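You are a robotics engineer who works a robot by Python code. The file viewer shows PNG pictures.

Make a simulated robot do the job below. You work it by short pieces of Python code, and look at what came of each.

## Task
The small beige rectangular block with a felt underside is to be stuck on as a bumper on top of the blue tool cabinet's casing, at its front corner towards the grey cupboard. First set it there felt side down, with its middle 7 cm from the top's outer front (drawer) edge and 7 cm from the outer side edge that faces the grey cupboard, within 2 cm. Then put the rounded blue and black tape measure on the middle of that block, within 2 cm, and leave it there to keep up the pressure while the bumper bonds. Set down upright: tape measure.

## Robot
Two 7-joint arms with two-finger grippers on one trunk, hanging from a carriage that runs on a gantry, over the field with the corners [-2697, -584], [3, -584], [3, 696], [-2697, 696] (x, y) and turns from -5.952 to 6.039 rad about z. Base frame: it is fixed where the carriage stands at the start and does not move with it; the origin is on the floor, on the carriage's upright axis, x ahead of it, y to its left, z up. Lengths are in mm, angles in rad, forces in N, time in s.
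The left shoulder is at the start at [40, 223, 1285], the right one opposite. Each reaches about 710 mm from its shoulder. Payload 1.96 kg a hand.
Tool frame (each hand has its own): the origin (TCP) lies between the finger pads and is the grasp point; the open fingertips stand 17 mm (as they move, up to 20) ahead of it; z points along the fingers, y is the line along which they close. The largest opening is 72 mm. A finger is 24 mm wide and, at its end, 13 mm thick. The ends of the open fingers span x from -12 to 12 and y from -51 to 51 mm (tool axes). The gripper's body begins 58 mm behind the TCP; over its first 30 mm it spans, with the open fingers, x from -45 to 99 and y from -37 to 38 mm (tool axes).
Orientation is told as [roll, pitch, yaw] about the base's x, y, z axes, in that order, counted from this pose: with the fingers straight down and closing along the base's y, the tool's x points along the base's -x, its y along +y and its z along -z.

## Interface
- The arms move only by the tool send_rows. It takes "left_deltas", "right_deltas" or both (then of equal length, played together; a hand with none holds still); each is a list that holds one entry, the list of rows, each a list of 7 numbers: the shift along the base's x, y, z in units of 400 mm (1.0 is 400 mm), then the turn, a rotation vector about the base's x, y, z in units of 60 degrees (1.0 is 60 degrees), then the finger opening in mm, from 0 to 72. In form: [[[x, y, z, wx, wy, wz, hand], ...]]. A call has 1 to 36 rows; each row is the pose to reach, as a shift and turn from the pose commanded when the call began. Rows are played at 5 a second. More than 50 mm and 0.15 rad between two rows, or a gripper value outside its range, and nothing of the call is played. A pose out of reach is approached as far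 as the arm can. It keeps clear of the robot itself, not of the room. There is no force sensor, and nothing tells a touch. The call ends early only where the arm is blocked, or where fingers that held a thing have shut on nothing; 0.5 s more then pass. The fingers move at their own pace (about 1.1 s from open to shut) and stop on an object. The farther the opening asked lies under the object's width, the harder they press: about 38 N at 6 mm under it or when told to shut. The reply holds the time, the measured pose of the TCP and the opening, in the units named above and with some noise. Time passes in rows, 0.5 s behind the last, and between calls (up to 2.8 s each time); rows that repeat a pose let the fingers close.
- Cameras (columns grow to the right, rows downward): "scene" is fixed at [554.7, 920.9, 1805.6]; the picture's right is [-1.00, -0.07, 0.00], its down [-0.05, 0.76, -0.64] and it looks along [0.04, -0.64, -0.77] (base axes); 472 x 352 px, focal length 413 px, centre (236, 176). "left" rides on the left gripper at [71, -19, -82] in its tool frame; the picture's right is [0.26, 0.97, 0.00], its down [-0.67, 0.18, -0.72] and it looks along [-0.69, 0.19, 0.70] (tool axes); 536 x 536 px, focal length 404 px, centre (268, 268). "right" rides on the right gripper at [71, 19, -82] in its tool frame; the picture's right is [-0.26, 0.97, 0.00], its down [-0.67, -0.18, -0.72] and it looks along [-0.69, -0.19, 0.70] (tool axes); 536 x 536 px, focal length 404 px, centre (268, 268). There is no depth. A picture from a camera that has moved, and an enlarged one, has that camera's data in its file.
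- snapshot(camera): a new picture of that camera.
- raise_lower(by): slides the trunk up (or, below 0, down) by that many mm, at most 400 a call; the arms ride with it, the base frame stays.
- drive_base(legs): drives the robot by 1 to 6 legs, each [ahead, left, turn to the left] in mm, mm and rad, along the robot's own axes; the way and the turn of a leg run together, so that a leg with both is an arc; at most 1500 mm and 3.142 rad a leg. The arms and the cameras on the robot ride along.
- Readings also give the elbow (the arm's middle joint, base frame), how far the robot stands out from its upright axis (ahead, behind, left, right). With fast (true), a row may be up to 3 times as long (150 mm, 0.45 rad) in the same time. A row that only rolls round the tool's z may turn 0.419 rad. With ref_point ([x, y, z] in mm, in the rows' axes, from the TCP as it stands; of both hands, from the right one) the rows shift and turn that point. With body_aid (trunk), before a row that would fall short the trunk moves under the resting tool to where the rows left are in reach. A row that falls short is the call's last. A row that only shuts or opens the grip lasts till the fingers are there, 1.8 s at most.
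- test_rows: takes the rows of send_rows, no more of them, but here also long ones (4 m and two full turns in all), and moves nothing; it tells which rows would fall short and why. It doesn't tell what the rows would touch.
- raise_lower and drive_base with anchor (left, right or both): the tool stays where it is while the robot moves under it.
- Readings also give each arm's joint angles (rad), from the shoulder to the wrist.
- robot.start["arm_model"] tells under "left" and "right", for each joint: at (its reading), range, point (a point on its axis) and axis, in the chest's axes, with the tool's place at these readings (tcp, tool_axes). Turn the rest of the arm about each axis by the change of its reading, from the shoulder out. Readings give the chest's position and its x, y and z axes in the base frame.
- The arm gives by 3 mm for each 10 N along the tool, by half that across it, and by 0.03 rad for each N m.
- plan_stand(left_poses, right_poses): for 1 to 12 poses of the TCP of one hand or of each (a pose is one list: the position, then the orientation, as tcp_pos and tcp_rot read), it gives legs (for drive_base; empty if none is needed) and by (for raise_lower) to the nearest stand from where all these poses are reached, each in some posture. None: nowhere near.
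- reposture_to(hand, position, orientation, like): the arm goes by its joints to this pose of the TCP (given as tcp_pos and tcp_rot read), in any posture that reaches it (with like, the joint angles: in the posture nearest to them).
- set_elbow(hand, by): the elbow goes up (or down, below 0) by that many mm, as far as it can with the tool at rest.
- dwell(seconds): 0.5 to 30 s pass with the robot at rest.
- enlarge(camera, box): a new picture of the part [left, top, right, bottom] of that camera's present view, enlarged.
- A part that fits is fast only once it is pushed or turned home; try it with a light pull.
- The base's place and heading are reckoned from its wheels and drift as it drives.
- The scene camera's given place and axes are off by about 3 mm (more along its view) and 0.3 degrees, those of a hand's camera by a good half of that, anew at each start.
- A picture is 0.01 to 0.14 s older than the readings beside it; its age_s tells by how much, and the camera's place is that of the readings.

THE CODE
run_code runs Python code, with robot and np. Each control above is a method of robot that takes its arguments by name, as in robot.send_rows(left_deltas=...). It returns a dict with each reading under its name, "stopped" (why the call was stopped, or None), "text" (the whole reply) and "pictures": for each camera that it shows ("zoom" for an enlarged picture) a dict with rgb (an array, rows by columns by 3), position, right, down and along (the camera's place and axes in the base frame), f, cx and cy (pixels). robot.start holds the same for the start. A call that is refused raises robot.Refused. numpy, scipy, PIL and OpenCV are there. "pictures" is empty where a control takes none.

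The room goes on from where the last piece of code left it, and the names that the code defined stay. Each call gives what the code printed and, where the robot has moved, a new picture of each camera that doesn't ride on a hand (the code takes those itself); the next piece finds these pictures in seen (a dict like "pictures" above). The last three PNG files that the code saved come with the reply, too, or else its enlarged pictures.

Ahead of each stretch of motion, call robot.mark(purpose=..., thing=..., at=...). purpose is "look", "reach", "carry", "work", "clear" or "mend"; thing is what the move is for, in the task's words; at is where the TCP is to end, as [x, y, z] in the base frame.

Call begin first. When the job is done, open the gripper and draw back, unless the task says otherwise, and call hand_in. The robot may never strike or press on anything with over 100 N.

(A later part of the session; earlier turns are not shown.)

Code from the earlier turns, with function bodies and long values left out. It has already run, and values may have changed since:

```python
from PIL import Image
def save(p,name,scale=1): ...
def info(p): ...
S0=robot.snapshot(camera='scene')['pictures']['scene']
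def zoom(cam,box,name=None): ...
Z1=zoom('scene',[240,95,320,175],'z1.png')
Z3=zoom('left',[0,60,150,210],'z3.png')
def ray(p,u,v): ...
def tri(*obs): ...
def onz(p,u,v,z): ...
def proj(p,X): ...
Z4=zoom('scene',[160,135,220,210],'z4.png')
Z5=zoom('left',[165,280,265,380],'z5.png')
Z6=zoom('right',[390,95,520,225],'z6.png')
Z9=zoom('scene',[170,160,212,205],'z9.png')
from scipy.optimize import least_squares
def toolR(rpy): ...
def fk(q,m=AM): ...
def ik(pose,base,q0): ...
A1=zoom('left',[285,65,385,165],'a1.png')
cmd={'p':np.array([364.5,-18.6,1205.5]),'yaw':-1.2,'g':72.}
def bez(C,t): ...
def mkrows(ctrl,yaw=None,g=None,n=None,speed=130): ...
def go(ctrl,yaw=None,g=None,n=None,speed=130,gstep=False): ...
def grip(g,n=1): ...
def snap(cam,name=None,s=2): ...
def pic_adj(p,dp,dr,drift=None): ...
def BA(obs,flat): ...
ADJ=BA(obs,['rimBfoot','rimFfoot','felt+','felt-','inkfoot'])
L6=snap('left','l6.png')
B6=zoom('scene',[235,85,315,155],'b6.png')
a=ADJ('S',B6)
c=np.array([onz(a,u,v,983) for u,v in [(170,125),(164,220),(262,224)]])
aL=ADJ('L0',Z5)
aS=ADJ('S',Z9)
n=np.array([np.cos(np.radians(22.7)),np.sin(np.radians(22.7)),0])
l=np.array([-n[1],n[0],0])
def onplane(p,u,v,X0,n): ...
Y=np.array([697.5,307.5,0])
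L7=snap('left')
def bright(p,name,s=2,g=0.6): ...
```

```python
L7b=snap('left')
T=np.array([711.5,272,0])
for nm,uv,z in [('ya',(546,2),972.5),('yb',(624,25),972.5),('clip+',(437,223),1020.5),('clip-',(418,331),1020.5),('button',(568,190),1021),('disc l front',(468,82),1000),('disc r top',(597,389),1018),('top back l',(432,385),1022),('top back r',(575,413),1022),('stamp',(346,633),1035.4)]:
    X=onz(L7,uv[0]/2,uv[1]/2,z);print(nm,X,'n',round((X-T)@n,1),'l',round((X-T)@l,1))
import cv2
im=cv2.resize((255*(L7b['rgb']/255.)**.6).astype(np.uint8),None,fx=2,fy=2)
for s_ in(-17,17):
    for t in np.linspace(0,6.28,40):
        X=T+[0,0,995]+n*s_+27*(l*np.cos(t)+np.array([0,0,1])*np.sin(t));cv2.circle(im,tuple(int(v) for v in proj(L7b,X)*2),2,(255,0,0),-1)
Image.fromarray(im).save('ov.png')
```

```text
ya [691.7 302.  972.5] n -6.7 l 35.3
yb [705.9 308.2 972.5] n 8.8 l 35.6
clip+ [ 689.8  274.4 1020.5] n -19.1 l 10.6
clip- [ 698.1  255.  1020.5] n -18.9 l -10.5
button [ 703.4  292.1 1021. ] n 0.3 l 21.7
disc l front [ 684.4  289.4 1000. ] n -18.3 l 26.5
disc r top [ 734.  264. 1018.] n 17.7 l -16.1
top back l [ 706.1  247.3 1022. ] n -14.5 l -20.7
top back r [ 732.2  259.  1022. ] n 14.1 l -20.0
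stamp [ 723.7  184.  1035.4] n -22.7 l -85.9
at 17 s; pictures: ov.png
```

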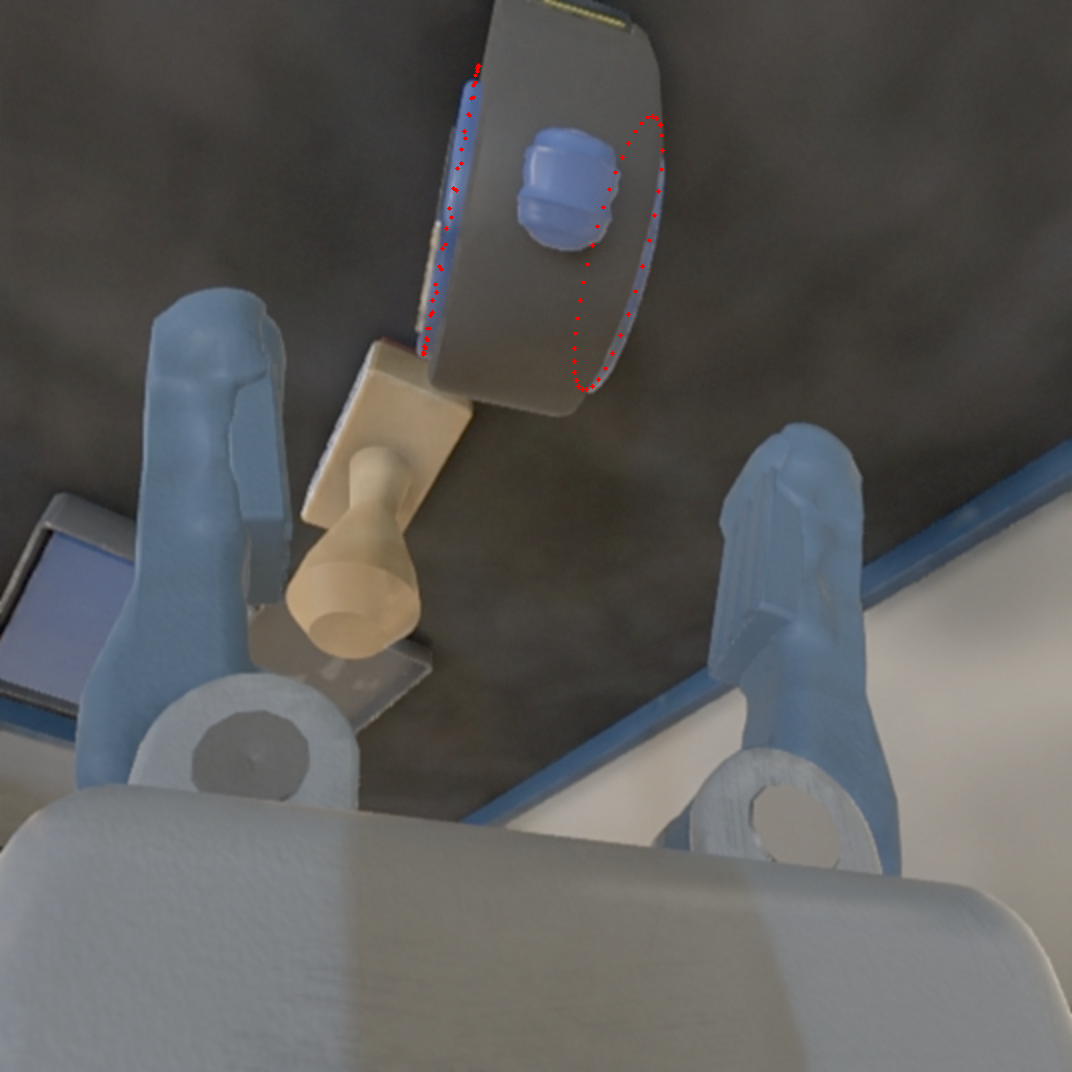

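```python
robot.mark(purpose='reach',thing='rounded blue and black tape measure',at=[711.7,272,1000])
r=go([[711.7,272,1000]],g=58,n=5)
L8=snap('left');bright(L8,'l8.png')
for nm,X in [('disc centre',[711.5,272,995]),('button',[703.4,292.1,1021])]: print(nm,proj(L8,X)*2)
```

```text
None 18.8 [712.7, 272.0, 1001.4] [-0.001, 0.001, -1.174] 59.2 [2.103, 1.091, -0.595, 0.895, -0.18, -0.906, -1.007] [-2.6, 240.9, 1284.7]
disc centre [535.45144045 461.99199465]
button [593.57079419 471.97572465]
at 19 s; pictures: scene, l8.png
```

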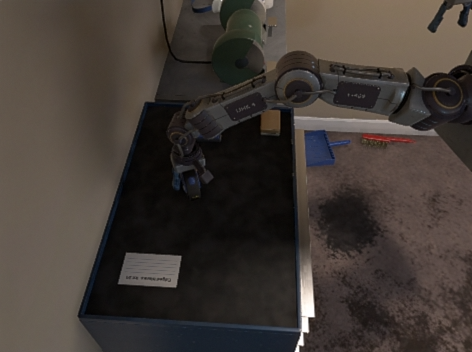

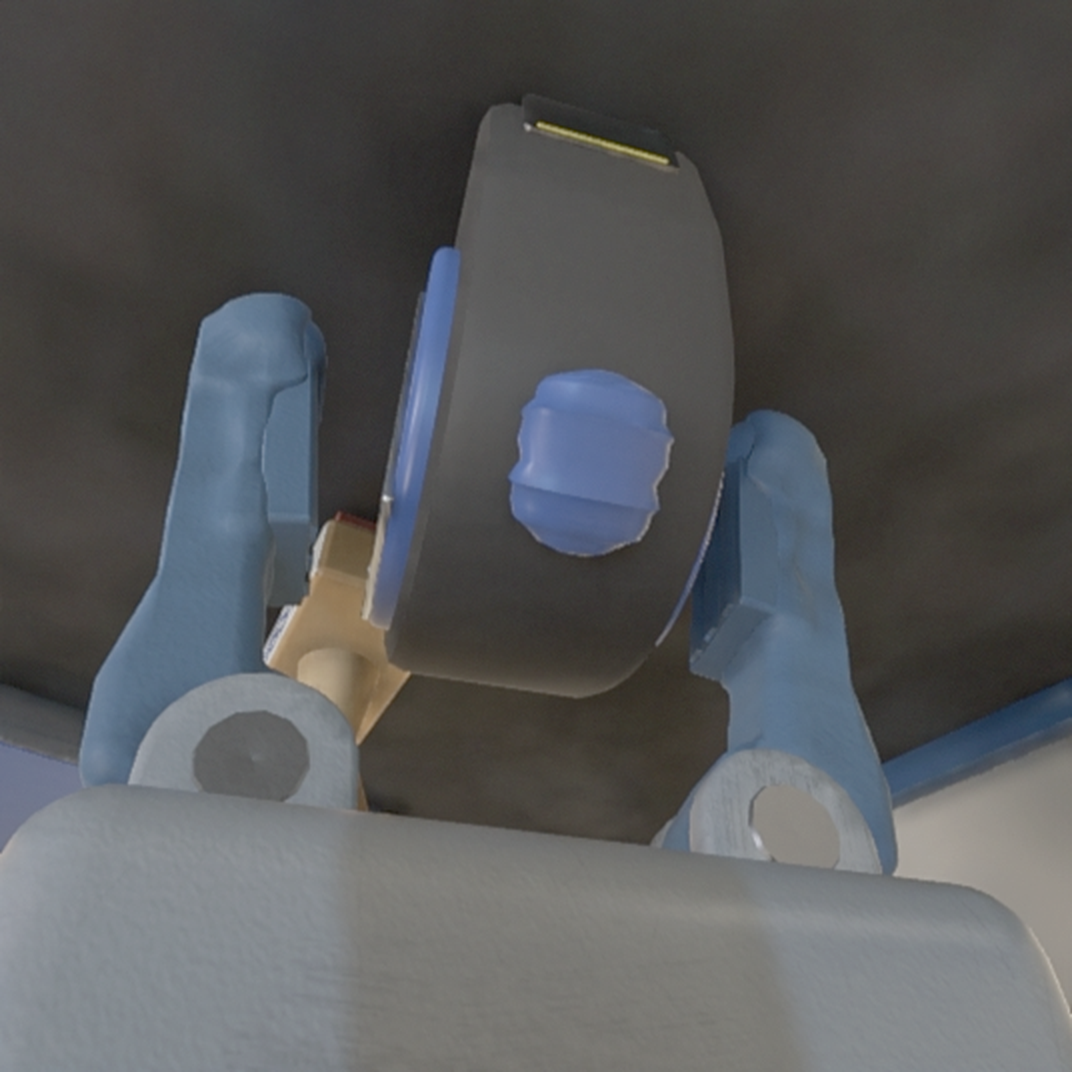

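```python
r=grip(26)
L9=snap('left');bright(L9,'l9.png')
# silhouette fit of the block (rounded box) in the start views
def hull(p,seed):
    a=p['rgb'].astype(int);d=a[...,0]-a[...,2];m=(d>0.42*d[seed[1],seed[0]]).astype(np.uint8)
    k,lab=cv2.connectedComponents(m);ys,xs=np.nonzero(lab==lab[seed[1],seed[0]])
    return cv2.convexHull(np.c_[xs,ys].astype(np.float32))[:,0]+.5
sph=np.random.default_rng(0).normal(size=(300,3));sph/=np.linalg.norm(sph,axis=1)[:,None]
sg=np.array([[i,j,k] for i in(-1,1) for j in(-1,1) for k in(-1,1)])
def projN(p,X):
    r=X-np.array(p['position']);a=r@np.array(p['along']);return np.c_[p['cx']+p['f']*(r@np.array(p['right']))/a,p['cy']+p['f']*(r@np.array(p['down']))/a]
an=np.radians(np.arange(0,360,10));Dv=np.c_[np.cos(an),np.sin(an)];dg=np.arange(0,360,10)
V=[(ADJ('S',Z1),hull(Z1,(220,220)),dg>=0,[((261,291),(-1,1)),((175,288),(1,1))]),
   (ADJ('L0',Z3),hull(Z3,(220,220)),(dg>=110)&(dg<=350),[((473,162),(-1,1)),((86,67),(-1,-1))]),
   (ADJ('R0',Z6),hull(Z6,(390,220)),(dg<=70)|(dg>=200),[((423,85),(-1,1)),((61,170),(-1,-1))])]
def f(x):
    cx,cy,z0,W,Ln,hf,H,rad,ins=x[:9];res=[]
    for i,(p,h,m,fe) in enumerate(V):
        off=x[9+2*i:11+2*i]
        C=np.array([cx,cy,z0+(hf+H)/2])+sg*(np.array([W,Ln,H-hf])/2-rad)
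        X=(C[:,None]+rad*sph[None]).reshape(-1,3)
        res+=list((((projN(p,X)+off)@Dv.T).max(0)-(h@Dv.T).max(0)-.4)[m]);res+=list(off/5)
        for uv,s_ in fe: res+=list(proj(p,[cx+s_[0]*(W/2-ins),cy+s_[1]*(Ln/2-ins),z0])+off-uv)
    return np.array(res)
s=least_squares(f,[495,120,960,56,85,7,23,3,1,0,0,0,0,0,0]);print(np.round(s.x,1),np.sqrt(np.mean(s.fun**2)),np.round(np.sqrt(np.diag(np.linalg.inv(s.jac.T@s.jac))),1))
```

```text
None 20.1 [712.8, 272.0, 1001.3] [-0.001, 0.001, -1.174] 31.9
[492.3 121.3 963.1  54.5  84.2   6.9  24.9   4.    1.   -3.2  -1.   -3.7
   1.   -9.8   3.5] 1.1492924186150206 [0.7 0.6 1.2 0.4 0.4 0.4 0.3 0.5 0.2 1.2 1.2 2.8 3.3 3.5 3.1]
at 20 s; pictures: scene, l9.png
```

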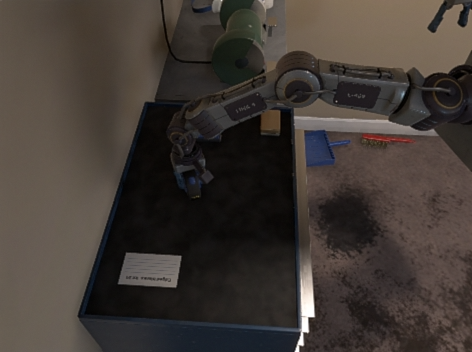

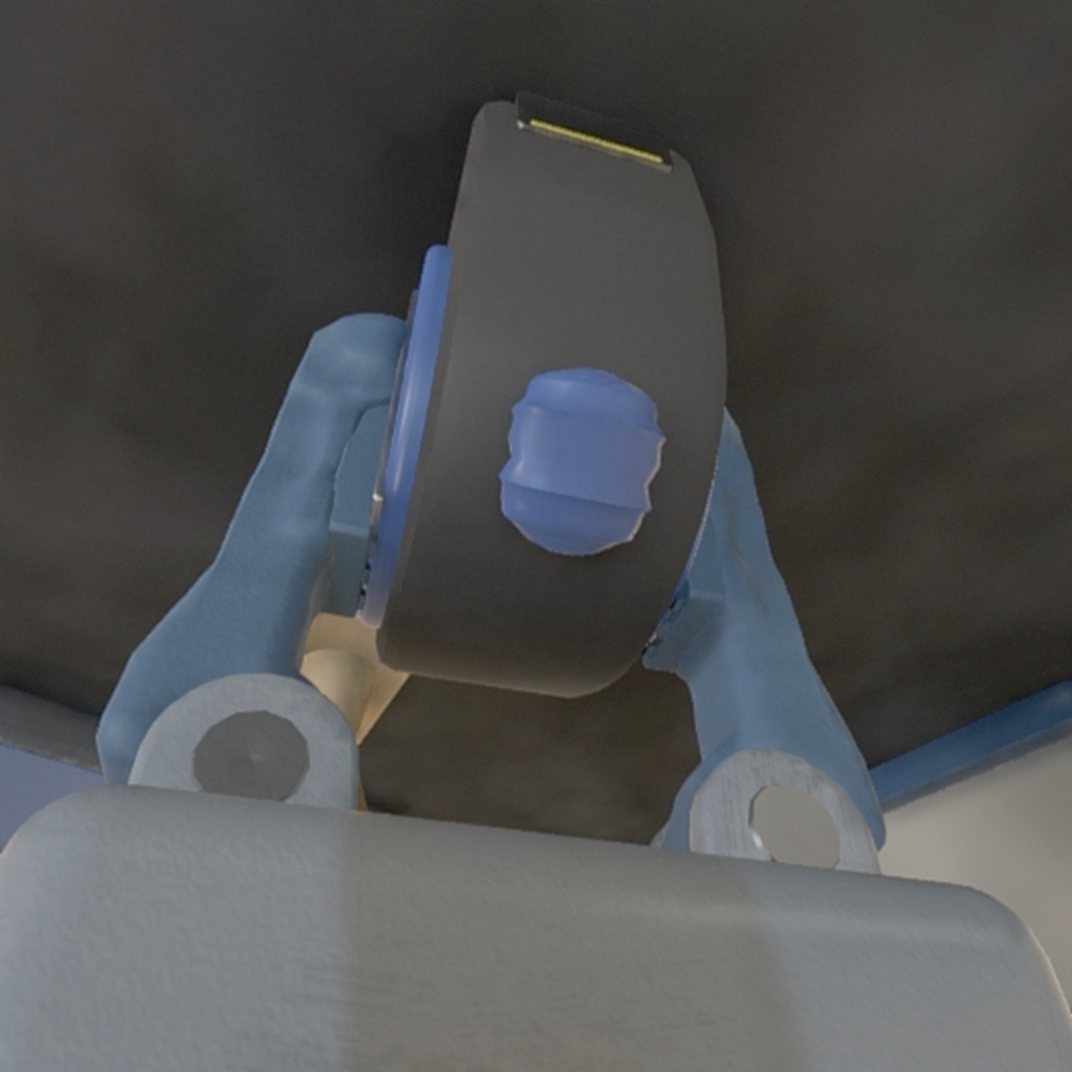

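```python
ctrl=[[711.7,272,1115],[700,272,1130],[511.3,16.5,1105],[511.3,16.5,1095],[511.3,16.5,1024.8]]
rows,_,_=mkrows(ctrl,yaw=-np.pi/2,n=17)
pp=np.array(rows)[:,:3]*400+cmd['p']
d=np.hypot(pp[:,0]-723.6,pp[:,1]-186);assert np.all((d>70)|(pp[:,2]>1090)),np.c_[pp,d]
robot.mark(purpose='carry',thing='rounded blue and black tape measure',at=ctrl[-1])
r=go(ctrl,yaw=-np.pi/2,n=17)
L10=snap('left');bright(L10,'l10.png');print(L9['position'],L10['position'])
B10=zoom('scene',[240,85,305,145]);bright(B10,'b10.png',2,.7)
```

```text
None 23.9 [510.9, 15.9, 1026.6] [0.002, 0.0, -1.568] 31.9 [2.239, 0.316, -0.344, 1.641, -0.098, -0.559, -0.773] [-2.6, 240.9, 1284.8]
[ 665.4  331.4 1083. ] [ 490.8   87.5 1108.3]
None (352, 472, 3) {'position': [554.7, 920.9, 1805.6], 'right': [-0.9976, -0.0693, 0.0], 'down': [-0.0531, 0.7648, -0.6421], 'along': [0.0445, -0.6405, -0.7667], 'f': 2424.7, 'cx': 21.9, 'cy': 533.9, 'age_s': 0.038}
at 24 s; pictures: scene, l10.png, b10.png
```

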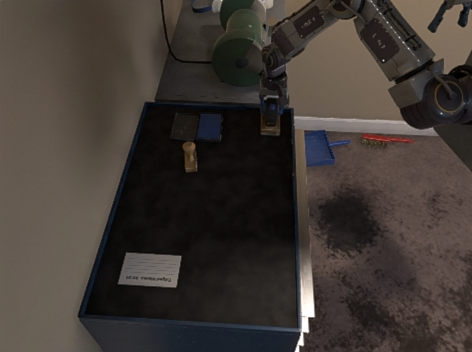

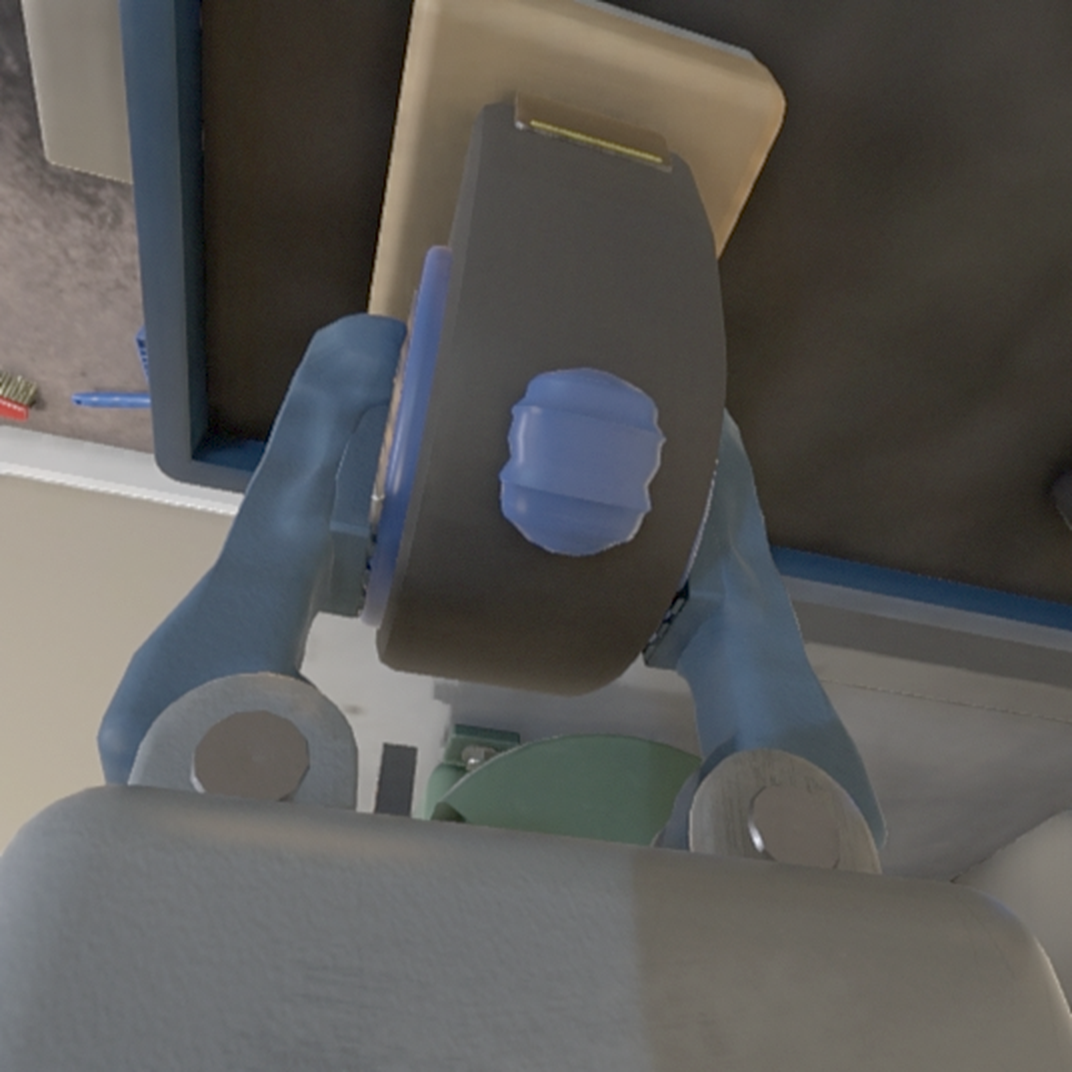

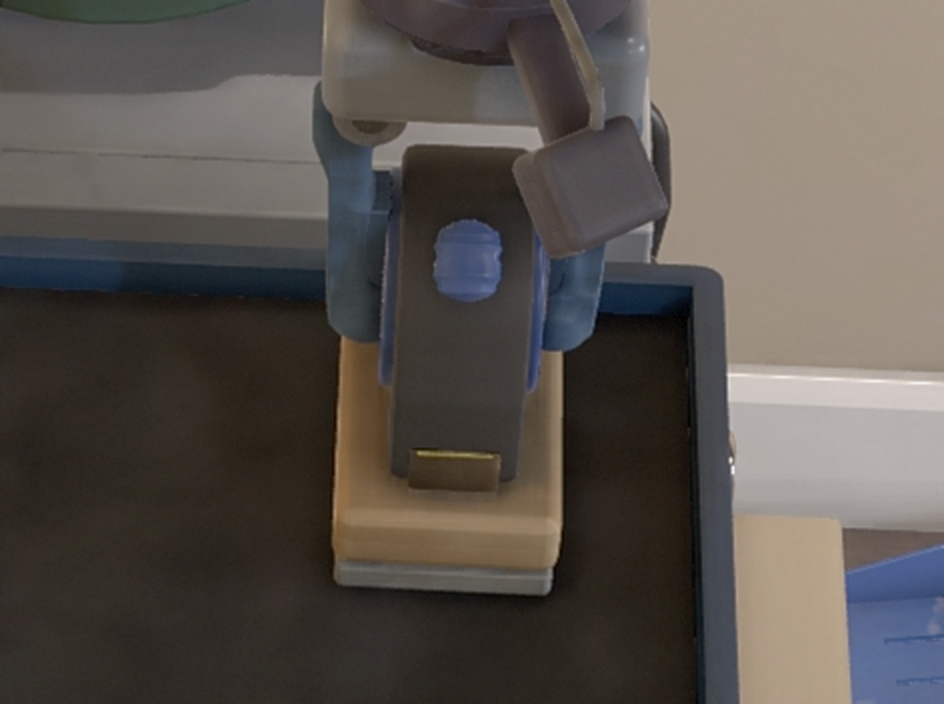

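```python
a=ADJ('S',B10)
print('yellow -x',tri((a,497/2,456/2),(L10,531/2,123/2)),'yellow +x',tri((a,416/2,453/2),(L10,661/2,160/2)))
print('hook foot',tri((a,498/2,492/2),(L10,517/2,92/2)))
print('felt foot +x',tri((a,335/2,586/2),(L10,751/2,52/2)))
print('block top +x',tri((a,337/2,515/2),(L10,778/2,105/2)))
a9=ADJ('S',Z9)
print('yellow on mat',tri((a9,294,283),(L8,538/2,124/2)),tri((a9,240,298),(L8,668/2,161/2)))
```

```text
yellow -x (array([500.9,  50. , 993.8]), [0.4, 0.4]) yellow +x (array([520.1,  49.5, 992.7]), [0.9, 0.9])
hook foot (array([499.3,  49.3, 981.2]), [0.8, 0.8])
felt foot +x (array([537.8,  57.5, 954.2]), [1.0, 1.0])
block top +x (array([538.2,  56.4, 977.1]), [1.2, 1.2])
yellow on mat (array([689.7, 300.8, 968.1]), [0.2, 0.2]) (array([706.4, 308.2, 968.5]), [0.0, 0.0])
at 24 s; pictures: none, as the robot has not moved
```

```python
robot.mark(purpose='clear',thing='rounded blue and black tape measure',at=[470,40,1170])
r=grip(66)
r=go([[511.3,16.5,1110],[511.3,16.5,1140],[470,40,1170]],g=72,n=7)
L11=snap('left');bright(L11,'l11.png')
B11=zoom('scene',[240,85,305,145]);bright(B11,'b11.png',2,.7)
```

```text
None 24.9 [511.4, 15.8, 1024.9] [0.002, 0.0, -1.568] 66.1
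None 26.9 [470.1, 40.9, 1171.0] [0.002, -0.002, -1.57] 71.9 [2.738, 0.133, -0.44, 1.909, -0.082, -0.81, -0.766] [-2.5, 240.9, 1284.7]
None (352, 472, 3) {'position': [554.7, 920.9, 1805.6], 'right': [-0.9976, -0.0693, 0.0], 'down': [-0.0531, 0.7648, -0.6421], 'along': [0.0445, -0.6405, -0.7667], 'f': 2424.7, 'cx': 21.9, 'cy': 533.9, 'age_s': 0.042}
at 27 s; pictures: scene, l11.png, b11.png
```

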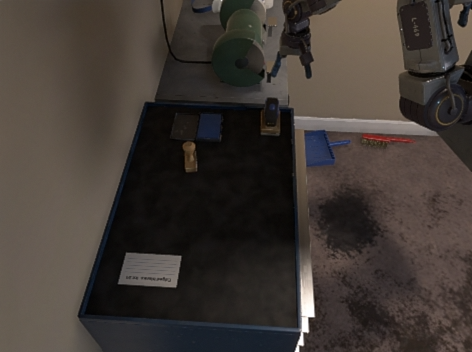

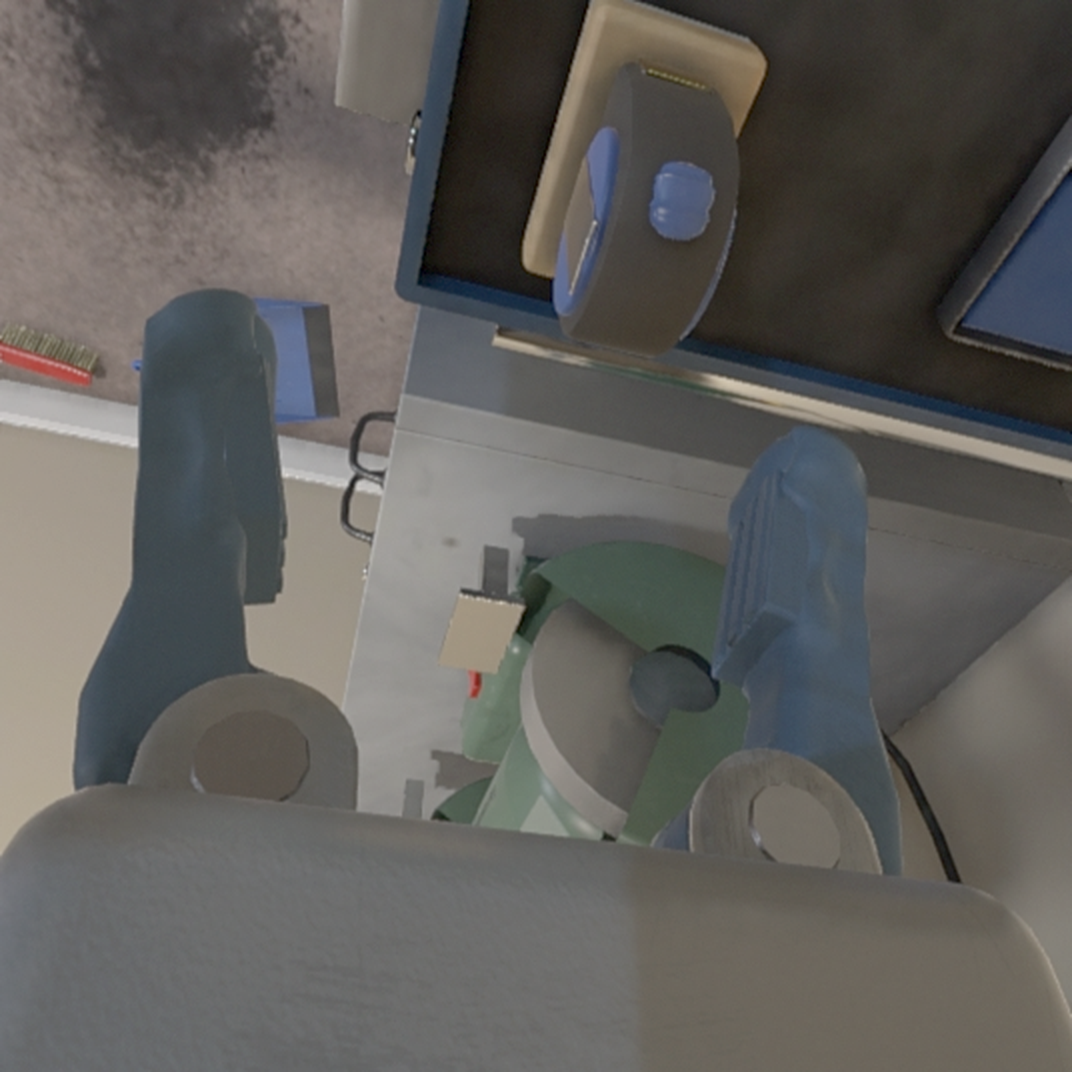

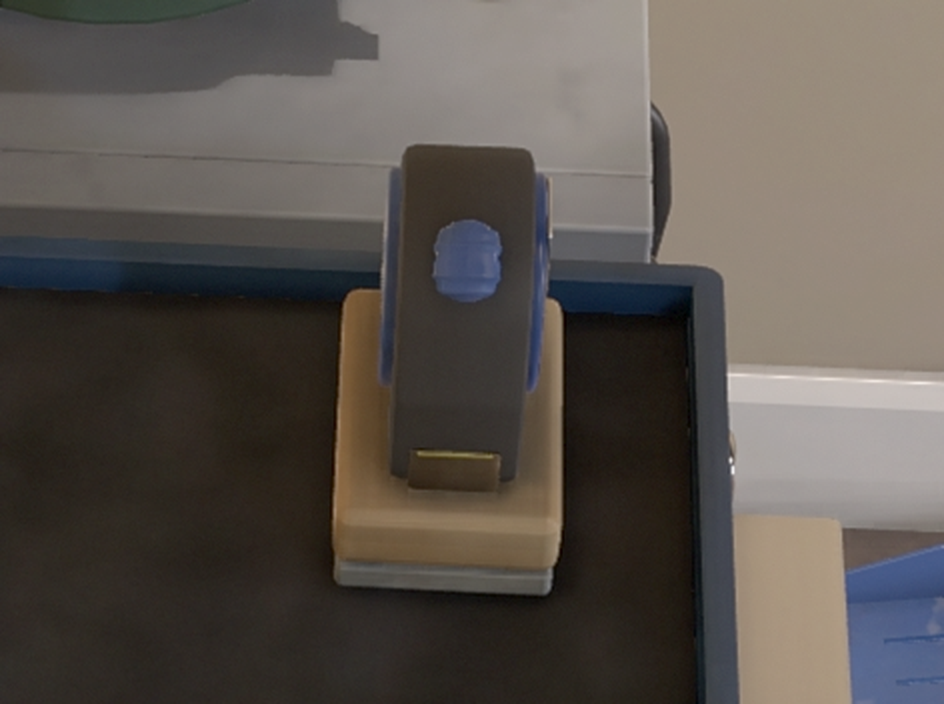

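```python
c=(onz(L11,766/2,65/2,980)+onz(L11,523/2,269/2,980))/2
fx=onz(L11,418/2,130/2,966)[0];sy=onz(L11,520/2,328/2,967)[1]
y=(onz(L11,646/2,69/2,994)+onz(L11,705/2,88/2,994))/2
print('block',c,'from front',c[0]-fx,'from side',c[1]-sy,'tape offset',y[:2]-[0,35.5]-c[:2])
S9=snap('scene');Image.fromarray(np.hstack([S0['rgb'],S9['rgb']])).resize((1888,704),Image.LANCZOS).save('cmp.png')
```

```text
block [510.9   15.35 980.  ] from front 72.09999999999997 from side 73.05 tape offset [-0.9 -1.1]
at 27 s; pictures: cmp.png
```

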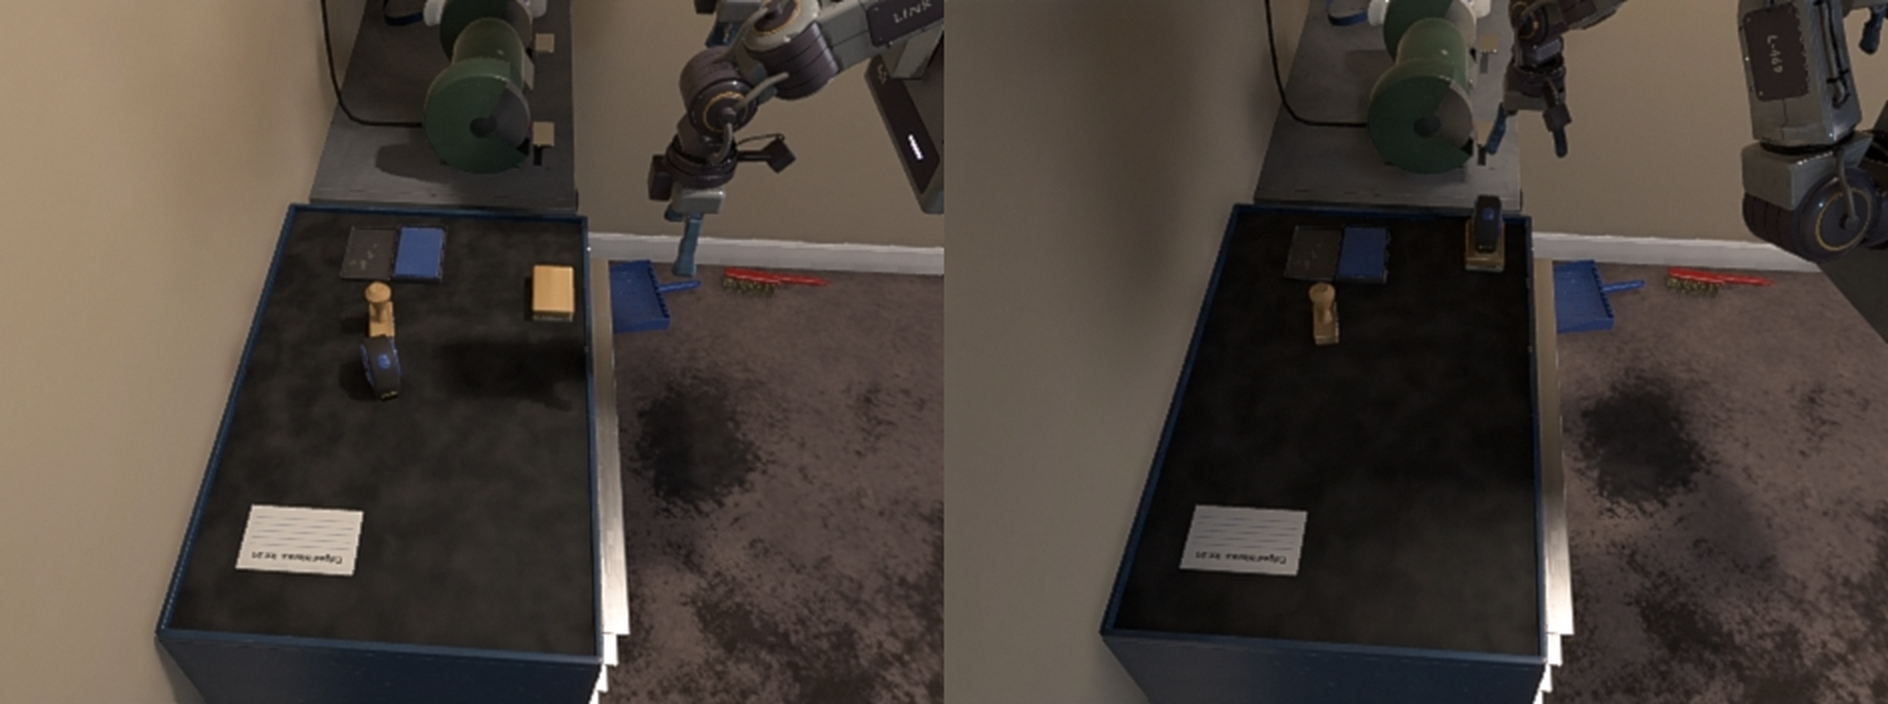

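Request:
hand_in()

```text
Handed in.
```

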